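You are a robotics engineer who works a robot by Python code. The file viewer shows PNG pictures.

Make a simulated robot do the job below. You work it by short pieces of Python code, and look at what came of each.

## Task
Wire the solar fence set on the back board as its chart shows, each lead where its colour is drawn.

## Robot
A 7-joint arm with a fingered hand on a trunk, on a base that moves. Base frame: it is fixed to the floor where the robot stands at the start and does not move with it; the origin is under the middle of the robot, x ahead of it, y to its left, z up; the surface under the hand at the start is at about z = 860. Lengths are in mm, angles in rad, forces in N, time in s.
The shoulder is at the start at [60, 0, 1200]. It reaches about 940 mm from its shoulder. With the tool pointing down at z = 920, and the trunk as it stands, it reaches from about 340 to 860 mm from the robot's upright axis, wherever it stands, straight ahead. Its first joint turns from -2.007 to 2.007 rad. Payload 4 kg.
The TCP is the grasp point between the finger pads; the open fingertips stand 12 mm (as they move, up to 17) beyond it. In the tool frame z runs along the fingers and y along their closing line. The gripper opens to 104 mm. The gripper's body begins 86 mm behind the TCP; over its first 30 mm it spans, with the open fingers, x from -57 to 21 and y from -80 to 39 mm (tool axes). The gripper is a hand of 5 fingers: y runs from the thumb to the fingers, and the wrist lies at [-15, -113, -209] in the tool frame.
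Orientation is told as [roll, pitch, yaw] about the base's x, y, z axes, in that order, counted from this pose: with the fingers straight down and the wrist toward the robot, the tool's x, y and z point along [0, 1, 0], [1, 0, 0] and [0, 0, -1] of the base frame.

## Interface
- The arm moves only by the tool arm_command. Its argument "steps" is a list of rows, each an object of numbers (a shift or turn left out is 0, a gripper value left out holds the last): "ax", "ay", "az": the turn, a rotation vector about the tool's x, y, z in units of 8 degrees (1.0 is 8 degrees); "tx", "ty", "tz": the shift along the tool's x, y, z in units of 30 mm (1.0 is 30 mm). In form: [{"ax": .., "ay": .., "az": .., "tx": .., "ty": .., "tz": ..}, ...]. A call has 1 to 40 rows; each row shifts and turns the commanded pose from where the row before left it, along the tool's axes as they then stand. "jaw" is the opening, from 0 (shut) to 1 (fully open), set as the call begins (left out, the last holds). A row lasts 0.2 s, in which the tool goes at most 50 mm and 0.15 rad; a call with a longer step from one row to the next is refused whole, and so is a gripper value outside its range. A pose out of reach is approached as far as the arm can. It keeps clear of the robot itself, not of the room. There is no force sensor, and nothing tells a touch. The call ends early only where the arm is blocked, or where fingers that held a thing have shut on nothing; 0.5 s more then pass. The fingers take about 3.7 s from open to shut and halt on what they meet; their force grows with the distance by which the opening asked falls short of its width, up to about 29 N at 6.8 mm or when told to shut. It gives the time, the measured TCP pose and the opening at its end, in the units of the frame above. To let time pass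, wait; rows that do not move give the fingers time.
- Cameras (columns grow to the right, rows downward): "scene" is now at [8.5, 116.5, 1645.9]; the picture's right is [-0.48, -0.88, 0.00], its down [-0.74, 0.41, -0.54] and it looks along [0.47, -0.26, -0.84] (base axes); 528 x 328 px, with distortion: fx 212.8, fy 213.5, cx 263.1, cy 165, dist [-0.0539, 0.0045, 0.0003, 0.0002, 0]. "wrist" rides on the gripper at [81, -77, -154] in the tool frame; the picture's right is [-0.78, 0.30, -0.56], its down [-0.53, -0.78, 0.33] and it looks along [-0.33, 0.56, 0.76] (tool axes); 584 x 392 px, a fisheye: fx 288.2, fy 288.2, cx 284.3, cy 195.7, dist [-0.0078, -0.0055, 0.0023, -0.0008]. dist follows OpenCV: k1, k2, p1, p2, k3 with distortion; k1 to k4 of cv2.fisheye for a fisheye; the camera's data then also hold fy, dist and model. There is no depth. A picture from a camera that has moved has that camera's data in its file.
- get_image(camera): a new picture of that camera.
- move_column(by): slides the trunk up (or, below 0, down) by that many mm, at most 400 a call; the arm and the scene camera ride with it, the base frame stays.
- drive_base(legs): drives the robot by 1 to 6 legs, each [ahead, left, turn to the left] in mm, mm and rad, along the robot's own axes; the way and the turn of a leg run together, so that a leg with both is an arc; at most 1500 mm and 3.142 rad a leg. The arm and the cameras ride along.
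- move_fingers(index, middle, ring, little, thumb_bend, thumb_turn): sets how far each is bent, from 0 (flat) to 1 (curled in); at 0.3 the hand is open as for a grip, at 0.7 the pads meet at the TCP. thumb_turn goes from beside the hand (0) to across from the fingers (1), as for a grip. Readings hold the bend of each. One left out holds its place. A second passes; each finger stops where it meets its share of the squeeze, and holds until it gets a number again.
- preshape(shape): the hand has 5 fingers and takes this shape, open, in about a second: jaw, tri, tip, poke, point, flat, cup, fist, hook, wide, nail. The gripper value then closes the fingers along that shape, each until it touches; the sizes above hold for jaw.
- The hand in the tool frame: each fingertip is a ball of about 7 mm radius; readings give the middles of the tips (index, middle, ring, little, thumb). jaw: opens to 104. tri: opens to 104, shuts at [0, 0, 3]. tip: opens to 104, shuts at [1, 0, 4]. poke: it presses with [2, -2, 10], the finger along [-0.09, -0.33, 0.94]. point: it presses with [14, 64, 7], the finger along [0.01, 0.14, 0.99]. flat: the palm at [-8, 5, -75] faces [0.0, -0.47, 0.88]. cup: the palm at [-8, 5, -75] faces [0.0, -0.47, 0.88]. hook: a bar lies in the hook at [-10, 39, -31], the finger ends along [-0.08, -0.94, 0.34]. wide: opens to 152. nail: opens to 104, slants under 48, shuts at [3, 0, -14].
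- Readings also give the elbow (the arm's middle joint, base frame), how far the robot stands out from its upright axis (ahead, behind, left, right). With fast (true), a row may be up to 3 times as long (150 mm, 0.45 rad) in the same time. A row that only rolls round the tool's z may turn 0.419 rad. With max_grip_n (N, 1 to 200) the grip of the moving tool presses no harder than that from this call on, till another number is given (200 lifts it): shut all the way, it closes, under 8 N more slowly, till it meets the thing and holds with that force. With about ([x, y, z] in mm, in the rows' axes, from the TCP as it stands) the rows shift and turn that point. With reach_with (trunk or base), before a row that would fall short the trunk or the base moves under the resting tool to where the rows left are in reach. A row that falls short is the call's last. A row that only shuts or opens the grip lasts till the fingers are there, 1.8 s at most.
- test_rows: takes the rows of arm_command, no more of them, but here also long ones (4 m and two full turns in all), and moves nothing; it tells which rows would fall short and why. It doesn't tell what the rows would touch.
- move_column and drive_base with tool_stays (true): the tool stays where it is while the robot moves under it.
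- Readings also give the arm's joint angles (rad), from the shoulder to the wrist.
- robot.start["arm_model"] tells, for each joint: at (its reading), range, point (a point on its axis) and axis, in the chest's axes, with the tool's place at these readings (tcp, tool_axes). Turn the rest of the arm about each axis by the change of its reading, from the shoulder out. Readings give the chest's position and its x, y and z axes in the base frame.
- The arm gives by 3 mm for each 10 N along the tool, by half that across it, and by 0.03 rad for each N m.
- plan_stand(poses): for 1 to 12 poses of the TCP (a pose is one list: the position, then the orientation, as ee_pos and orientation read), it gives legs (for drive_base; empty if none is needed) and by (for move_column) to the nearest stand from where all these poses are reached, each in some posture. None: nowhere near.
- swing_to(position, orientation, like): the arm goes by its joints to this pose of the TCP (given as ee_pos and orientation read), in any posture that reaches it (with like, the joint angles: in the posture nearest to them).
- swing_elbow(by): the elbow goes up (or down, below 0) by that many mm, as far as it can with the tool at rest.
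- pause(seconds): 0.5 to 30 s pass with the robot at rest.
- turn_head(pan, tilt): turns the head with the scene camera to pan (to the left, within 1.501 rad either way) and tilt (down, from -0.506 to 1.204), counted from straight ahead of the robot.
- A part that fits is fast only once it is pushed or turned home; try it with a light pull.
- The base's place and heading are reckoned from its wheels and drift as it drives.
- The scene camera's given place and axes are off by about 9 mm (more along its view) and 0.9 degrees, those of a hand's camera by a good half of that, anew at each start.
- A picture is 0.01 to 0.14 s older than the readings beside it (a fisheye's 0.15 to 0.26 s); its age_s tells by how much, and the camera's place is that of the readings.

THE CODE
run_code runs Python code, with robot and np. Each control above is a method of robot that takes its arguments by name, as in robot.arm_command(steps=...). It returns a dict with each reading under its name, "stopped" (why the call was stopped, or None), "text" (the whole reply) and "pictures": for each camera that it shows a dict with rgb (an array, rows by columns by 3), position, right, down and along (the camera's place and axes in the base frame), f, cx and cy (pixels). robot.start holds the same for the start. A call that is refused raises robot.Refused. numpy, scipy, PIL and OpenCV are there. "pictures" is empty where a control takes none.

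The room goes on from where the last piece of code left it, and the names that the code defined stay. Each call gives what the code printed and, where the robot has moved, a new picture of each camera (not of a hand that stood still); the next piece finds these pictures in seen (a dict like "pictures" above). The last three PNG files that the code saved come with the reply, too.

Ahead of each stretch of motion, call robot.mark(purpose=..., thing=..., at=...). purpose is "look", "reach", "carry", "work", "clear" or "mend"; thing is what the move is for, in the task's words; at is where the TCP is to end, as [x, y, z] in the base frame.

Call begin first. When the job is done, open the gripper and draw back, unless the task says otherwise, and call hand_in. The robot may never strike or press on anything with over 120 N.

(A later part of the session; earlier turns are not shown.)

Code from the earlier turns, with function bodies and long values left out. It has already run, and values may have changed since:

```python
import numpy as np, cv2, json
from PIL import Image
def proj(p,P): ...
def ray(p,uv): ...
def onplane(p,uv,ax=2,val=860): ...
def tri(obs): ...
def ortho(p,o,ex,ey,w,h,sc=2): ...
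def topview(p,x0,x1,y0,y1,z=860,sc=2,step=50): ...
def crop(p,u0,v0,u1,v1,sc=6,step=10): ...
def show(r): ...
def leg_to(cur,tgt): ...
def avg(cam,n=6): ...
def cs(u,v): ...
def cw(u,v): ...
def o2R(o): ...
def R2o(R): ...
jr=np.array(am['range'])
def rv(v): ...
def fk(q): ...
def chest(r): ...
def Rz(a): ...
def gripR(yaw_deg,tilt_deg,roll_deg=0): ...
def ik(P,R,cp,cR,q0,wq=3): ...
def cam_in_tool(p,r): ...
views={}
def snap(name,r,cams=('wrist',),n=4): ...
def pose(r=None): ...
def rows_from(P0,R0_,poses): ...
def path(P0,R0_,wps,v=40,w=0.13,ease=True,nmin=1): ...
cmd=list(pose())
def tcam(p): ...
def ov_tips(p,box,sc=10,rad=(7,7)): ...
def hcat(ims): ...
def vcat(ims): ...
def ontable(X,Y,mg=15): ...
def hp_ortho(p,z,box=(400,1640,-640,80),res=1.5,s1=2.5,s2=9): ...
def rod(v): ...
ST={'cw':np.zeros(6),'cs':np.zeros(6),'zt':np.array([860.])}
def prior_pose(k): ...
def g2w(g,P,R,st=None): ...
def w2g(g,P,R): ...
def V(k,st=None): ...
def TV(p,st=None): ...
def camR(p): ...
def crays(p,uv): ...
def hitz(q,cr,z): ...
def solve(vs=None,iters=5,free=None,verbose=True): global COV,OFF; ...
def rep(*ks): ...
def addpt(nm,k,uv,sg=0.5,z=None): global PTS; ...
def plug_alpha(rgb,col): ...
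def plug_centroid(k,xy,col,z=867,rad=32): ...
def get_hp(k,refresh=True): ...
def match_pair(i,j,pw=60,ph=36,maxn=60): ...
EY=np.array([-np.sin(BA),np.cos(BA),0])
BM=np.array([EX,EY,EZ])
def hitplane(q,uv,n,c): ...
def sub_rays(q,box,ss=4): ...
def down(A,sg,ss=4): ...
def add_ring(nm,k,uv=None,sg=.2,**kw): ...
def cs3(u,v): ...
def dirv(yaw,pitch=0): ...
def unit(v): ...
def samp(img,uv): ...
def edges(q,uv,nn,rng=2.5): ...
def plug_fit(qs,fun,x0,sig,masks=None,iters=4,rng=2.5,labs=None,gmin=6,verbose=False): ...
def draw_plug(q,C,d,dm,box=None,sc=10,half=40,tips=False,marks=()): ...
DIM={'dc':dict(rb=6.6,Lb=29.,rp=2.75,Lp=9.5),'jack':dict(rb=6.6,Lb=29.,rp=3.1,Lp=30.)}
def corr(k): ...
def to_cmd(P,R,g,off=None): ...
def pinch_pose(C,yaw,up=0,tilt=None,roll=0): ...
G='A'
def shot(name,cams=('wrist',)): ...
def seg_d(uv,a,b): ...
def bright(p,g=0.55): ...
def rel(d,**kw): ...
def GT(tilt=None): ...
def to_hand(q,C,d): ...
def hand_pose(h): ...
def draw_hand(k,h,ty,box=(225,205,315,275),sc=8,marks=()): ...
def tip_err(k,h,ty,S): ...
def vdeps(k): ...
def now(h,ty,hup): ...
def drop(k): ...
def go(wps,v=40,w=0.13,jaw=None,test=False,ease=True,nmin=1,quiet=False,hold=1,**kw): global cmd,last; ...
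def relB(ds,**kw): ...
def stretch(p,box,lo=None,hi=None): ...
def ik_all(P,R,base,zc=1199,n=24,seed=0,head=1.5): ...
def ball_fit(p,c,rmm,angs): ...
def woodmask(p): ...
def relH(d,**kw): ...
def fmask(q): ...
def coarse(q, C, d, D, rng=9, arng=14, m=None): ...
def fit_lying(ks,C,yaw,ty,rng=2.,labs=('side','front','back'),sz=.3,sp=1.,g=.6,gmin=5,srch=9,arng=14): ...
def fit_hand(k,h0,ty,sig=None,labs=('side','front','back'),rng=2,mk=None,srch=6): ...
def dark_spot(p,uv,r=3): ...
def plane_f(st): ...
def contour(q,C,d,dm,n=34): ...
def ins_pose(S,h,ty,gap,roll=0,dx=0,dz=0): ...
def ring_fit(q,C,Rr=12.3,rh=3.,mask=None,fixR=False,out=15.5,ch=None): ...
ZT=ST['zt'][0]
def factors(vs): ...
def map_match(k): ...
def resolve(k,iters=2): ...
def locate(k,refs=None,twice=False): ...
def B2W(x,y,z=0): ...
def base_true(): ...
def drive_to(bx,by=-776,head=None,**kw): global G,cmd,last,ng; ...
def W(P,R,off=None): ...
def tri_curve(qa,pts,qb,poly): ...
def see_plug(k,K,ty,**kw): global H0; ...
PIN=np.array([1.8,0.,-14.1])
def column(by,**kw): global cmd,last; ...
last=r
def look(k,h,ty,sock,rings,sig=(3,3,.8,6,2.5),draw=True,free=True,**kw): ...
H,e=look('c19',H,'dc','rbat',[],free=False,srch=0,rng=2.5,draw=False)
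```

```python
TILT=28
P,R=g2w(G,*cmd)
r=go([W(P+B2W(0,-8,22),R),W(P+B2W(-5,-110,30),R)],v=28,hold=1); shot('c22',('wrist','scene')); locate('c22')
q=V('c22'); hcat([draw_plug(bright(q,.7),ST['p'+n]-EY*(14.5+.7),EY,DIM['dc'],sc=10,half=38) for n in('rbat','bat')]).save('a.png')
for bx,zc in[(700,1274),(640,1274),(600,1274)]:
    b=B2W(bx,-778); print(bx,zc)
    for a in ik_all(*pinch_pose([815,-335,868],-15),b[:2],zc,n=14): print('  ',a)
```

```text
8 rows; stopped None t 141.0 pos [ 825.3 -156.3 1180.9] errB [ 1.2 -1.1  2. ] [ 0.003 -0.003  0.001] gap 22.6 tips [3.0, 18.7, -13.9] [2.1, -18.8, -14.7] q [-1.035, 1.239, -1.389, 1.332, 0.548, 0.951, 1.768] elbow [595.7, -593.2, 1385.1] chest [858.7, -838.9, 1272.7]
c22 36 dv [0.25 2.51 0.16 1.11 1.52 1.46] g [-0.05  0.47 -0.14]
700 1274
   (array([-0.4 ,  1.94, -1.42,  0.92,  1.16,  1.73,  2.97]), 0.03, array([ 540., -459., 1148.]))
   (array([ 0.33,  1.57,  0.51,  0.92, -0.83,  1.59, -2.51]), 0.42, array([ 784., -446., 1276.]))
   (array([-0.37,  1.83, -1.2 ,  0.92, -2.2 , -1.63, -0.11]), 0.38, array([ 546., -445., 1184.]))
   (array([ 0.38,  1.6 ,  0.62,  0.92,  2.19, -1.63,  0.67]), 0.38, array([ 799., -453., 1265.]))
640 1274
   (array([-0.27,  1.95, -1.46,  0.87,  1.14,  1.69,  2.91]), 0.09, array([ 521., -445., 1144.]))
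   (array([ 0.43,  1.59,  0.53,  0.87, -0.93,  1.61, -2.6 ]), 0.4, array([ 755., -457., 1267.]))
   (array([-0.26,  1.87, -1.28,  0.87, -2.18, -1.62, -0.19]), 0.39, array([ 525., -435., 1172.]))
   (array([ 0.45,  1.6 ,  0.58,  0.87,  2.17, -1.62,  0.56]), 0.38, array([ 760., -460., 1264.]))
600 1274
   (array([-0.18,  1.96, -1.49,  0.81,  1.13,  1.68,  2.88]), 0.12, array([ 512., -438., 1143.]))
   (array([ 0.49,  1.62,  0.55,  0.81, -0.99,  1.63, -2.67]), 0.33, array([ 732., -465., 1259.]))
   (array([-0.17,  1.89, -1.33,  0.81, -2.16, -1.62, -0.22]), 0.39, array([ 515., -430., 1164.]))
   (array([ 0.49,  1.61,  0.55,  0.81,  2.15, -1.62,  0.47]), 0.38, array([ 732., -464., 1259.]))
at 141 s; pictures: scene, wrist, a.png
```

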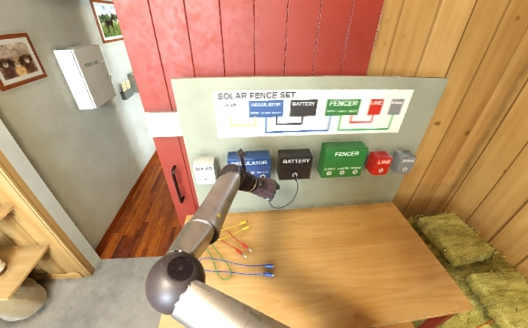

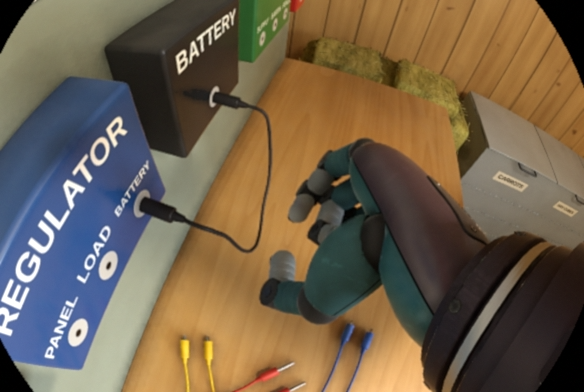

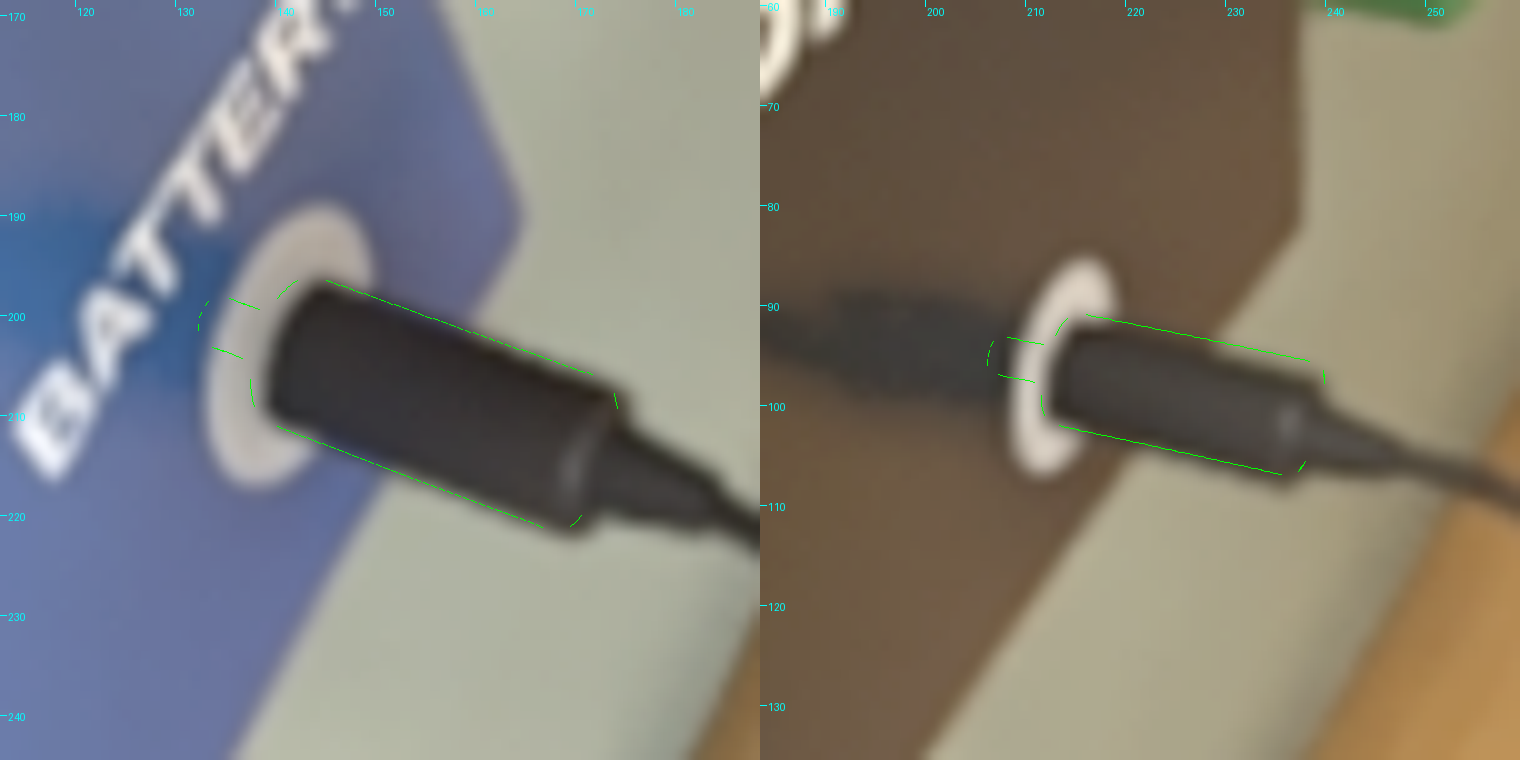

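```python
import inspect
print(jr)
shot('d0',('scene','wrist'))
q=V('d0s')
Image.fromarray(q['rgb'].astype(np.uint8)).resize((1584,984),Image.LANCZOS).save('a.png')
topview(q,400,1300,-600,50,z=862,sc=1.6).save('b.png')
print([k for k in views])
print({k:v for k,v in last.items() if k not in('pictures','text')})
```

```text
[[-1.955  1.955]
 [-0.314  2.705]
 [-2.566  2.566]
 [ 0.035  2.653]
 [-2.862  2.862]
 [-2.007  2.007]
 [-3.002  3.002]]
['a0', 'a0s', 'a1', 'a1s', 'a2', 'a2s', 'a3', 'a3s', 'w0', 'w2', 's2', 'a4', 'a5', 'a6', 'a7', 'a8', 'a8s', 'a8b', 'a9', 'a9s', 'tmp', 'a10', 'a11', 'a12', 'a12s', 'b0', 'b0s', 'b1', 'b1s', 'b2', 'b3', 'b4', 'b4s', 'b5', 'b6', 'b7', 'b7s', 'b8', 'b8s', 'b9', 'b9s', 'b10', 'b11', 'b12', 'b13', 'b14', 'b15', 'b16', 'b17', 'b18', 'b19', 'b20', 'c0', 'c0s', 'map', 's1', 'w1', 'c1', 'c1s', 'c2', 'c3', 'c4', 'c5', 'c6', 'c7', 'c8', 'c9', 'c10', 'c11', 'c12', 'c13', 'c14', 'c15', 'c16', 'c17', 'c18', 'c19', 'c20', 'c21', 'c22', 'c22s', 'd0s', 'd0']
{'stopped': None, 't': 141.0, 'ee_pos': [825.3, -156.3, 1180.9], 'orientation': [0.519, -0.002, -0.096], 'finger_gap': 22.6, 'shape': 'nail', 'bend': [0.72, 0.93, 0.95, 0.96, 0.5, 1.0], 'fingertips': [[3.0, 18.7, -13.9], [-7.7, -3.1, -46.2], [-25.4, -7.6, -56.5], [-36.1, -7.6, -62.5], [2.1, -18.8, -14.7]], 'joint angles': [-1.035, 1.239, -1.389, 1.332, 0.548, 0.951, 1.768], 'elbow': [595.7, -593.2, 1385.1], "joints allow a turn about the tool's z of": [1.571, -6.283], 'trunk travel left (down, up)': [-853.0, 137.0], 'robot x, y, heading': [859.8, -845.3, 1.497], 'stands out': [690.0, 276.0, 364.0, 276.0], 'chest position': [858.7, -838.9, 1272.7], 'chest axes': [[0.0709, 0.9975, -0.0016], [-0.9975, 0.0709, -0.0018], [-0.0017, 0.0017, 1.0]], 'head pan, tilt': [-0.101, 0.599]}
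at 141 s; pictures: a.png, b.png
```

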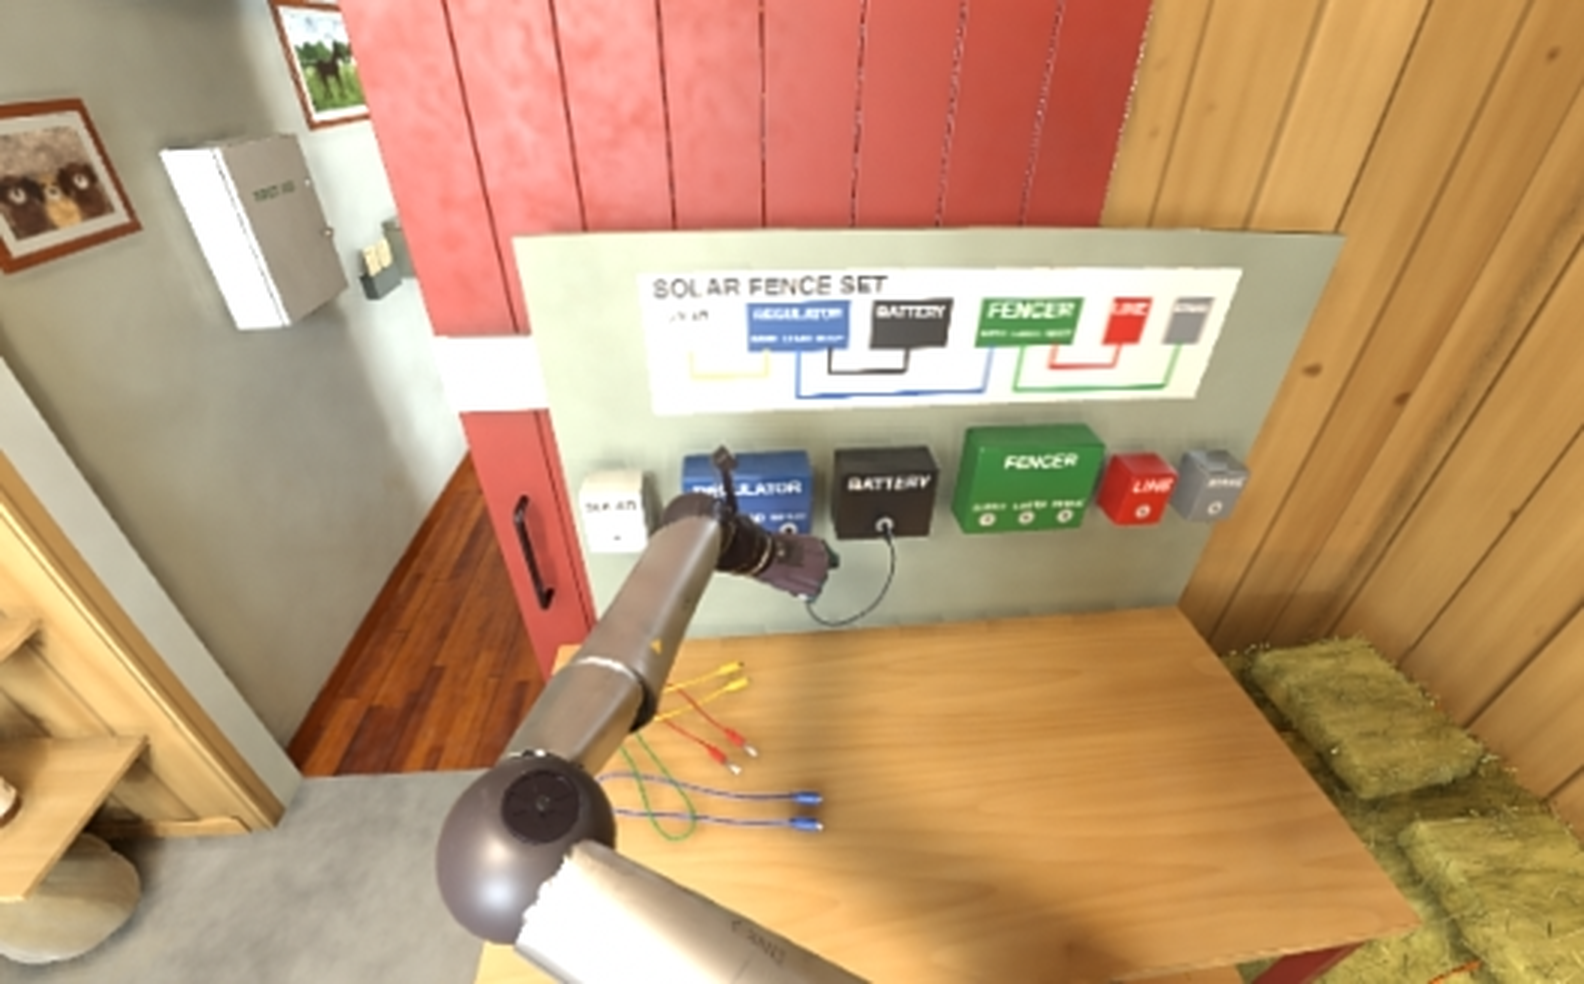

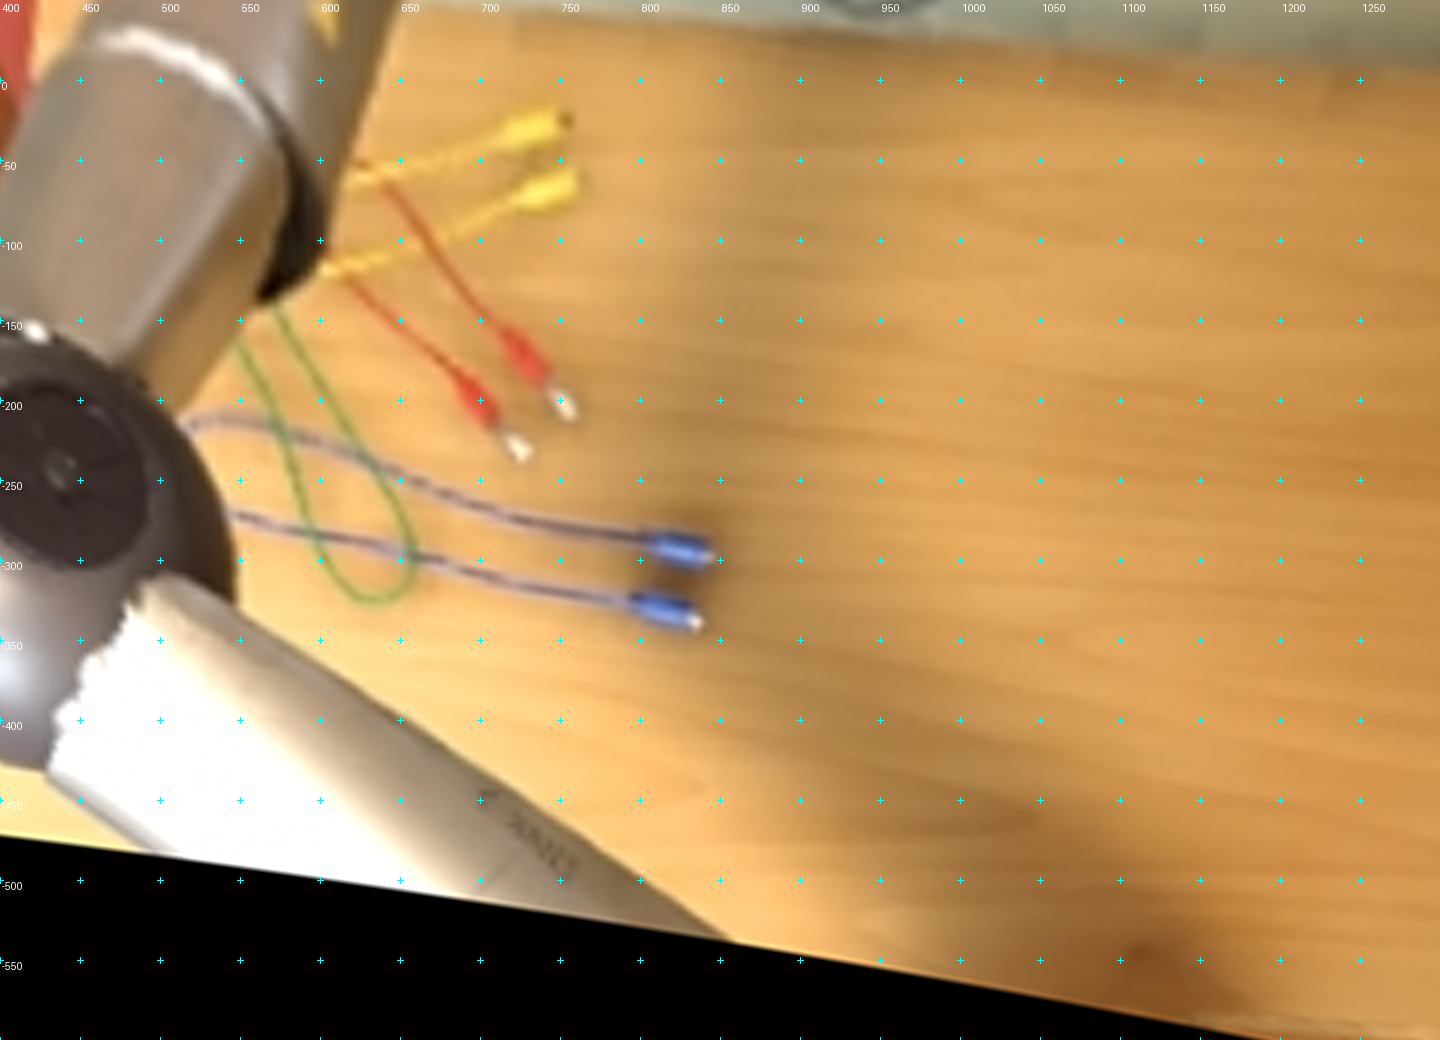

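```python
ims=[]
for k in ['a0','a1','a2','a3']:
    q=V(k); print(k,q['position'].round(),q['along'].round(2))
    ims.append(topview(q,400,900,-420,50,z=862,sc=1.6))
vcat([hcat(ims[:2]),hcat(ims[2:])]).save('a.png')
```

```text
a0 [ 822. -401. 1406.] [ 0.38  0.52 -0.77]
a1 [ 822. -402. 1407.] [ 0.38  0.52 -0.76]
a2 [ 762. -326. 1287.] [ 0.55  0.04 -0.83]
a3 [ 736. -314. 1139.] [ 0.35 -0.45 -0.82]
at 141 s; pictures: a.png
```

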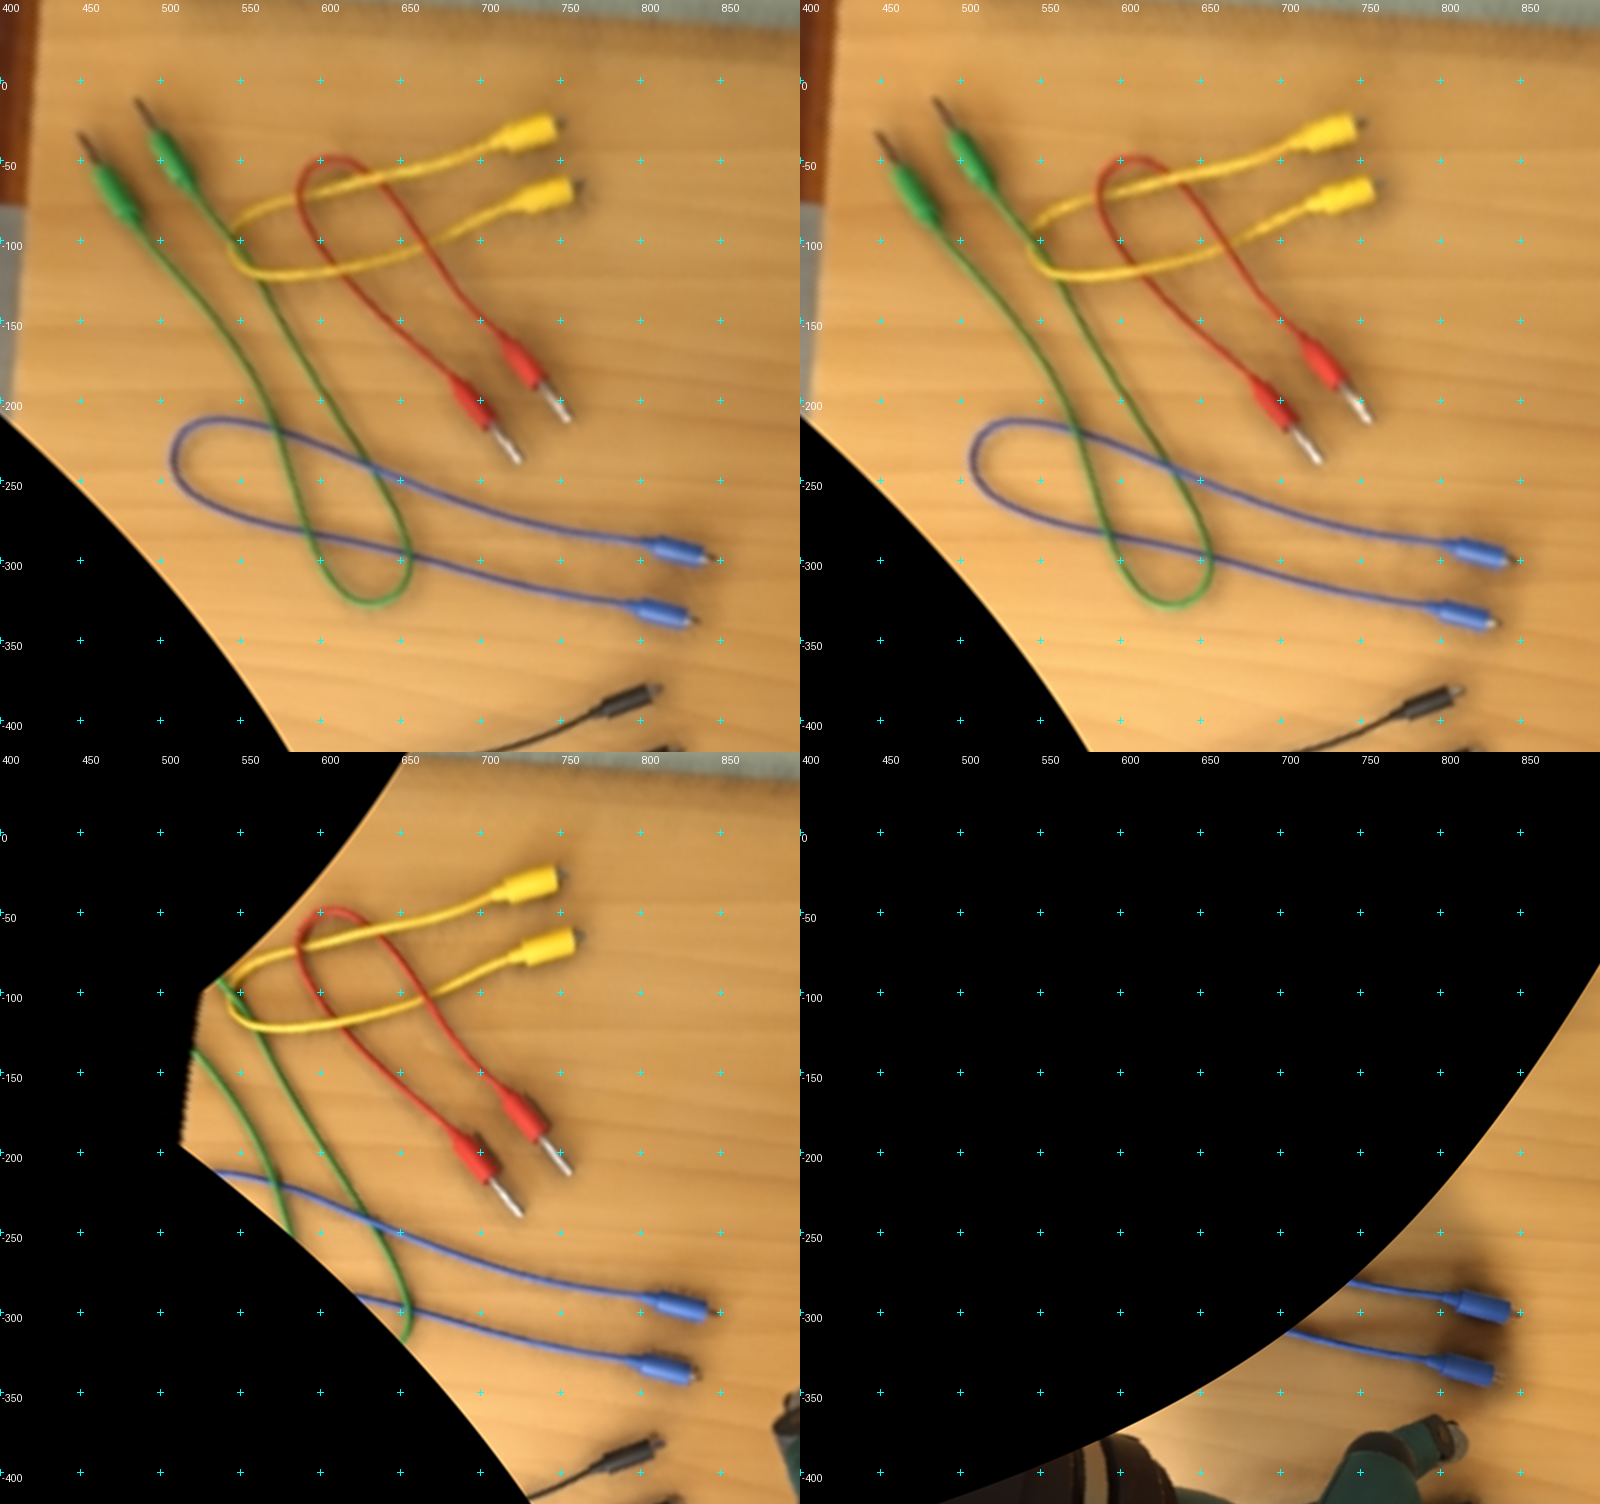

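```python
q=V('a2')
uv=proj(q,np.array([[540,-100,862],[660,-50,862],[660,-310,862],[560,-230,862]]))
print(uv)
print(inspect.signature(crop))
x0,y0=(uv.min(0)-15).astype(int); x1,y1=(uv.max(0)+15).astype(int)
Image.fromarray(q['rgb'].astype(np.uint8)[max(y0,0):y1,max(x0,0):x1]).resize(((x1-max(x0,0))*8,(y1-max(y0,0))*8),Image.BICUBIC).save('a.png')
bt,hd=base_true(); print(bt,hd)
for C,yaw in [((815,-335),-15),((825,-297),-14)]:
    P,R=pinch_pose([C[0],C[1],ZT+7.3],yaw)
    for zc in (1150,1273):
        print(C,zc)
        for s in ik_all(P,R,bt[:2],zc,n=16,head=hd): print('  ',s)
```

```text
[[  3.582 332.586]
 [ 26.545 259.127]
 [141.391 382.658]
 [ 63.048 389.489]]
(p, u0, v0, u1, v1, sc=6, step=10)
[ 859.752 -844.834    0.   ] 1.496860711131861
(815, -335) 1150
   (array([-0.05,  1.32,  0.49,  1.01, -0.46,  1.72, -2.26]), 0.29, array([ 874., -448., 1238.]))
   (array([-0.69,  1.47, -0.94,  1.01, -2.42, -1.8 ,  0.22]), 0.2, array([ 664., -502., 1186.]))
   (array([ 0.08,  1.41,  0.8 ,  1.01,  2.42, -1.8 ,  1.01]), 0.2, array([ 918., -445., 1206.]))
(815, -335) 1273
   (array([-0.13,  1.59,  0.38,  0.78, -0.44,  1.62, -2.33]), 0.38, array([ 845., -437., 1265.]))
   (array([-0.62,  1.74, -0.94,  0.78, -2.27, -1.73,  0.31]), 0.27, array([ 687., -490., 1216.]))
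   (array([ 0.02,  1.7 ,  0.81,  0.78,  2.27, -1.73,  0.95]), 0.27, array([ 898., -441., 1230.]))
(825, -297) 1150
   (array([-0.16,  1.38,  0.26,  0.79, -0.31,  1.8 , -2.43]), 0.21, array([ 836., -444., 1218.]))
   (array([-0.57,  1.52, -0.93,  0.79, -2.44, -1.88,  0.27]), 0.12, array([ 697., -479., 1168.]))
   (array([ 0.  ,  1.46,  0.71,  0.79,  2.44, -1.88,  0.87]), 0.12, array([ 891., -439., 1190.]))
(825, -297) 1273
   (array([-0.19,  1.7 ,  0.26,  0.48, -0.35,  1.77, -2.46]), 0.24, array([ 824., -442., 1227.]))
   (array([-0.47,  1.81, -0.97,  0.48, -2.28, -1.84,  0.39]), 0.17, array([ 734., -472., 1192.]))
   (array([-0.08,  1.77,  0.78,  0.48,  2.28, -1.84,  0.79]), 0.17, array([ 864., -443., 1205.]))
at 141 s; pictures: a.png
```

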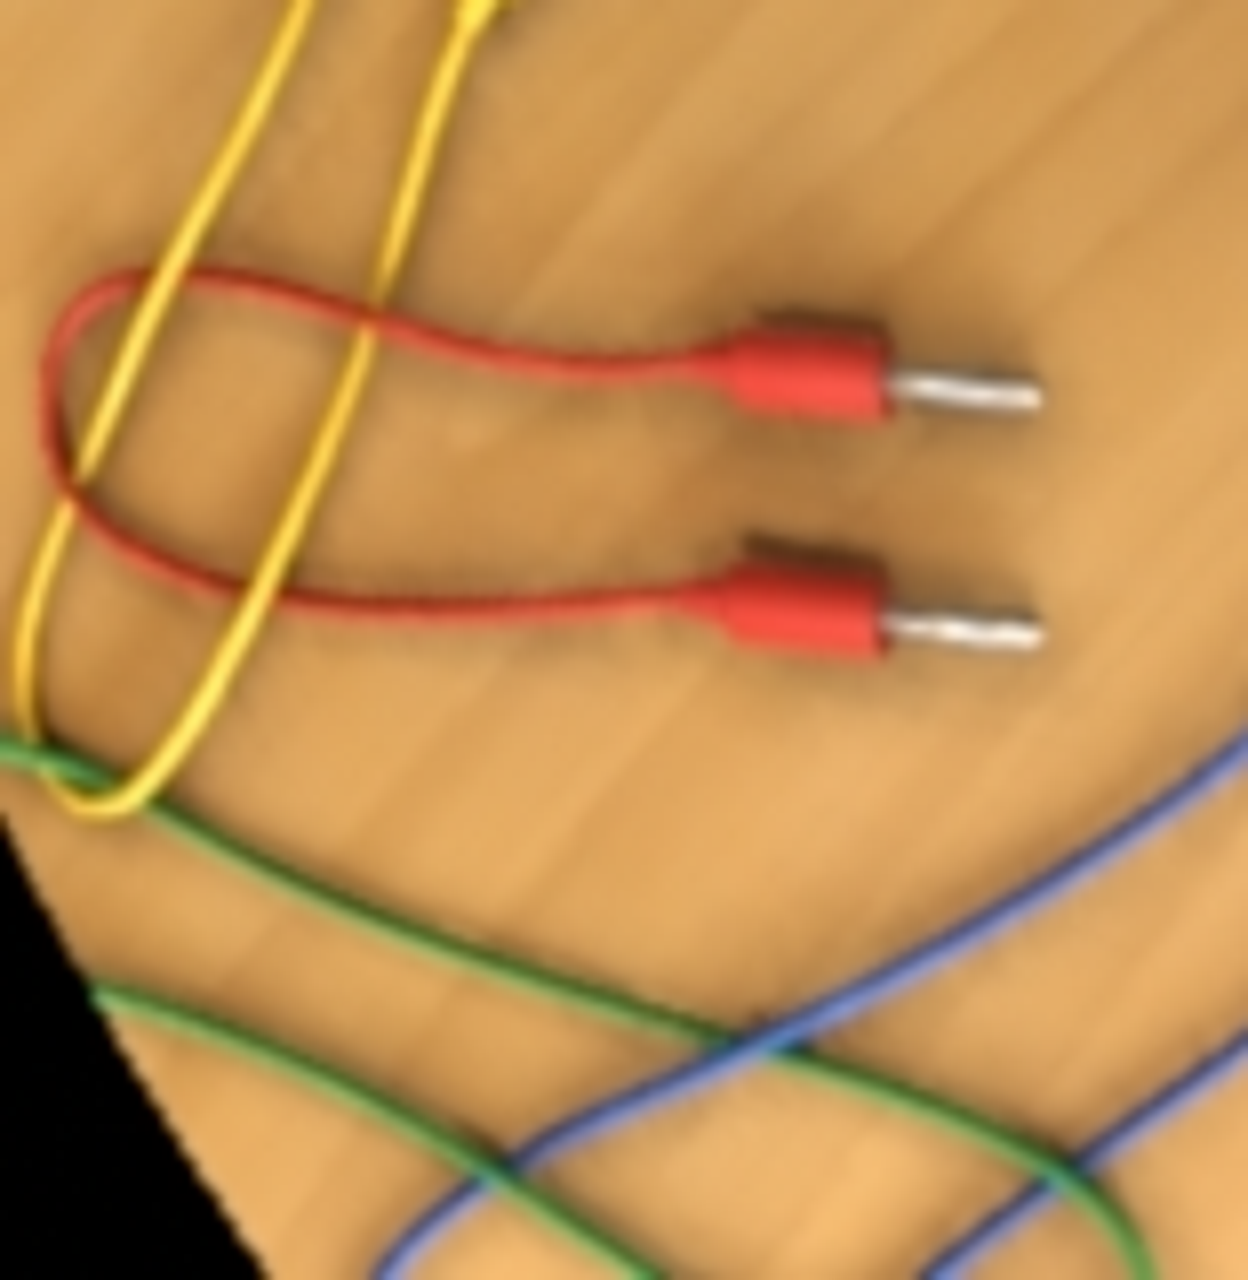

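```python
print(DIM)
KB2=fit_lying(['a2','a3'],(815,-335),-15,'dc'); KB1=fit_lying(['a2','a3'],(825,-297),-14,'dc')
def yaw_of(R): return np.degrees(np.arctan2(R[1,0],R[0,0]))
def pinch_now():
    P,R=g2w(G,*cmd); return P+R@PIN,yaw_of(R),np.degrees(np.arcsin(R[2,0]))
print(pinch_now())
C=np.r_[KB2[:2],ZT+7.3]
wps=[W(*pinch_pose([820,-290,1150],140)),W(*pinch_pose([810,-370,1090],215)),W(*pinch_pose([810,-365,990],290)),W(*pinch_pose(C,KB2[3]+360,up=60)),W(*pinch_pose(C,KB2[3]+360,up=22))]
go(wps,test=True,w=0.145)
```

```text
{'dc': {'rb': 6.52, 'Lb': 29.0, 'rp': 2.2, 'Lp': 9.0}, 'jack': {'rb': 6.52, 'Lb': 29.0, 'rp': 3.1, 'Lp': 30.0}}
plug [ 813.98 -335.4   870.11  -15.32   -0.18] [0.33 0.11 1.12 0.45 1.  ] 0.64
plug [ 825.03 -296.96  866.66  -13.86   -0.08] [0.16 0.07 0.38 0.47 0.98] 0.41
(array([ 823.76 , -160.015, 1192.087]), np.float64(84.38641018805149), np.float64(29.53429771272232))
35 every row is in reach
at 141 s; pictures: scene, wrist
```

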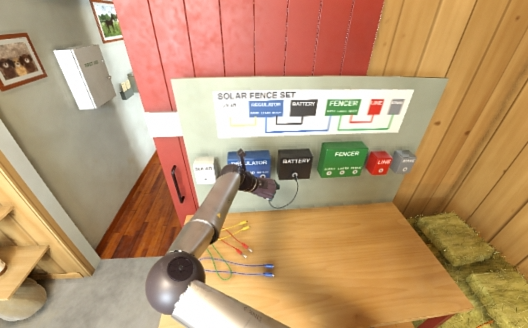

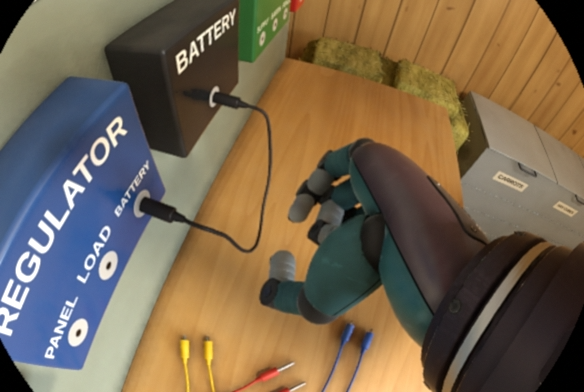

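```python
robot.mark(purpose='reach',thing='blue lead, first plug',at=[float(v) for v in W(*pinch_pose(C,KB2[3]))[0]])
go(wps,w=0.145,hold=2,jaw=0.21,max_grip_n=200)
shot('d1'); locate('d1')
K=see_plug('d1',KB2,'dc')
```

```text
36 rows; stopped None t 148.5 pos [ 818.6 -335.   875.7] errB [-0.4  2.2 -0.3] [0.002 0.    0.004] gap 22.6 tips [3.0, 18.7, -13.9] [2.1, -18.8, -14.7] q [-0.581, 1.585, -0.709, 0.887, -2.519, -1.655, 0.354] elbow [695.9, -475.8, 1263.3] chest [860.1, -839.1, 1269.9]
d1 21 dv [-0.32 -0.97  0.36  0.12 -1.56  1.38] g [-0.08  0.36 -0.14]
plug [ 814.96 -335.42  866.45  -17.49   -0.  ] [0.11 0.08 0.01 0.51 0.1 ] 0.46
plug-pinch (fwd,left,up) [  0.5  -0.7 -23.9] yaw -2.5 tip heights [30.2 30.6] chest [-0.0014, 0.0021, 1.0]
at 149 s; pictures: scene, wrist, a.png
```

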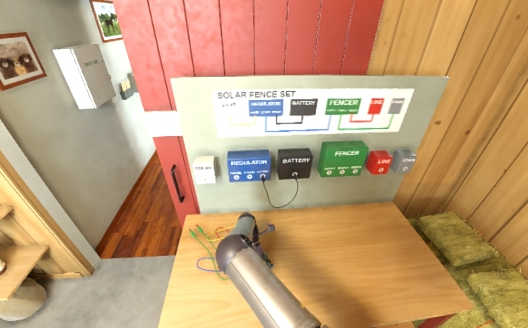

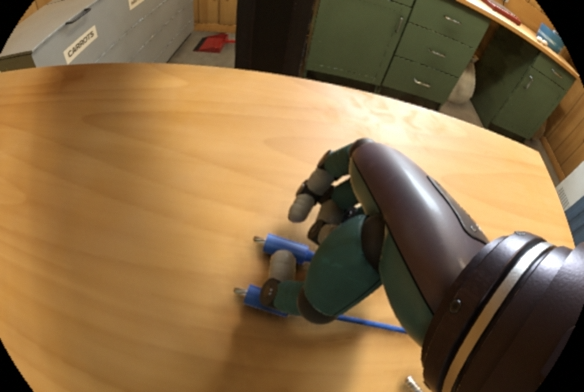

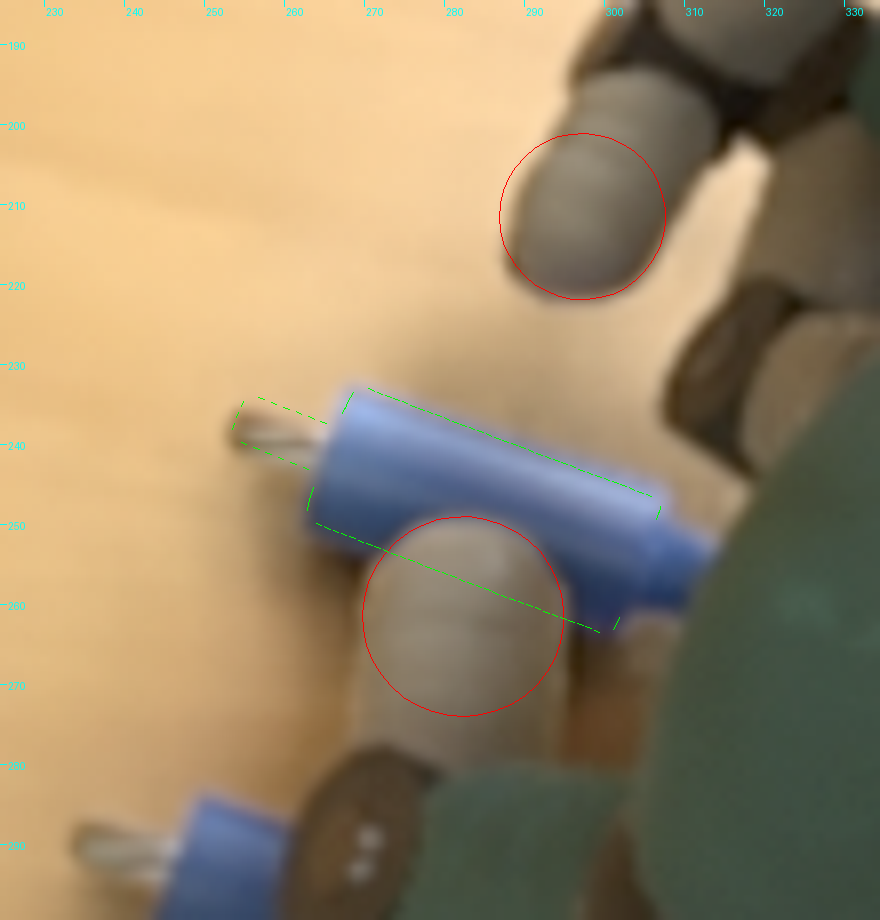

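```python
crop(bright(V('d1'),.6),225,222,335,325,sc=10).save('a.png')
```

```text
at 149 s; pictures: a.png
```

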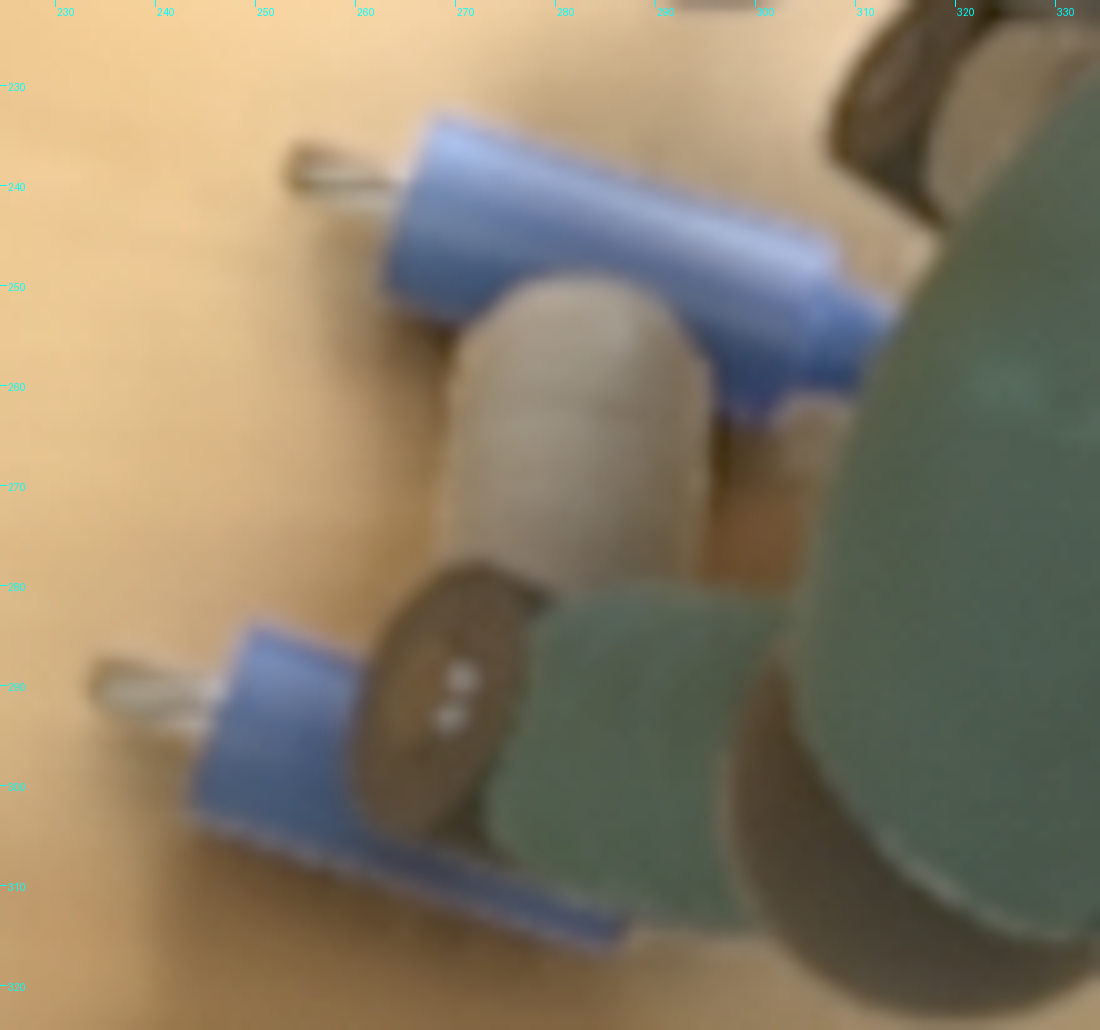

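```python
def fit_dims(ks,K,ty,g=.6):
    D=DIM[ty]; fun=lambda x:(np.r_[x[:2],ZT+x[3]],dirv(x[2]),dict(D,rb=x[3],Lb=x[4]))
    x,sd,e=plug_fit([bright(V(k),g) for k in ks],fun,[K[0],K[1],K[3],7,29],[5,5,10,2,4],masks=[fmask(V(k)) for k in ks],labs=['side','front','back'],rng=2.5,gmin=5); print(ks,x.round(2),sd.round(2),round(e,2))
for g in (1,.6):
    fit_dims(['d1'],K,'dc',g); fit_dims(['a3'],K,'dc',g); fit_dims(['a3'],KB1,'dc',g); fit_dims(['d1'],KB1,'dc',g)
```

```text
['d1'] [ 815.06 -334.92  -16.07    6.97   29.6 ] [0.12 0.11 0.42 0.07 0.25] 0.4
['a3'] [ 814.61 -335.1   -15.22    7.28   29.22] [0.15 0.07 0.39 0.05 0.32] 0.19
['a3'] [ 825.25 -296.69  -15.67    7.18   27.69] [0.13 0.06 0.42 0.05 0.27] 0.2
['d1'] [ 825.07 -296.16  -14.13    7.07   29.34] [0.1  0.07 0.38 0.06 0.2 ] 0.16
['d1'] [ 815.04 -334.88  -15.7     7.08   29.49] [0.15 0.11 0.46 0.08 0.3 ] 0.48
['a3'] [ 814.56 -335.11  -15.14    7.48   29.03] [0.16 0.07 0.39 0.05 0.34] 0.22
['a3'] [ 824.86 -296.67  -16.11    7.33   28.01] [0.15 0.07 0.46 0.06 0.3 ] 0.28
['d1'] [ 825.09 -296.08  -14.23    7.08   29.19] [0.1  0.06 0.37 0.06 0.2 ] 0.12
at 149 s; pictures: none, as the robot has not moved
```

```python
DIM['dcb']=dict(DIM['dc'],rb=7.0,Lb=29.3)
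K=see_plug('d1',K,'dcb')
relH([-0.7,0,-22.6],v=9,hold=2)
shot('d2'); locate('d2'); K=see_plug('d2',K,'dcb')
```

```text
plug [ 815.03 -335.14  866.45  -16.12   -0.  ] [0.11 0.08 0.01 0.45 0.1 ] 0.46
plug-pinch (fwd,left,up) [  0.5  -0.4 -23.9] yaw -1.1 tip heights [30.2 30.6] chest [-0.0014, 0.0021, 1.0]
7 rows; stopped None t 150.6 pos [ 817.6 -333.6  863.1] errB [-0.8  3.4  9.7] [ 0.028 -0.003  0.004] gap 21.9 tips [3.0, 18.7, -13.9] [3.3, -17.2, -15.0] q [-0.578, 1.614, -0.709, 0.859, -2.505, -1.627, 0.372] elbow [698.9, -477.3, 1256.1] chest [859.6, -841.1, 1269.3]
d2 23 dv [-0.58 -0.22 -1.03 -0.41 -1.29  2.48] g [-0.11  0.31 -0.11]
plug [ 815.5  -335.03  866.45  -15.58    0.  ] [0.11 0.06 0.01 0.34 0.1 ] 0.32
plug-pinch (fwd,left,up) [ 2.6 -1.2 -9.4] yaw -0.7 tip heights [14.8 17. ] chest [-0.0015, 0.0003, 1.0]
at 151 s; pictures: scene, wrist, a.png
```

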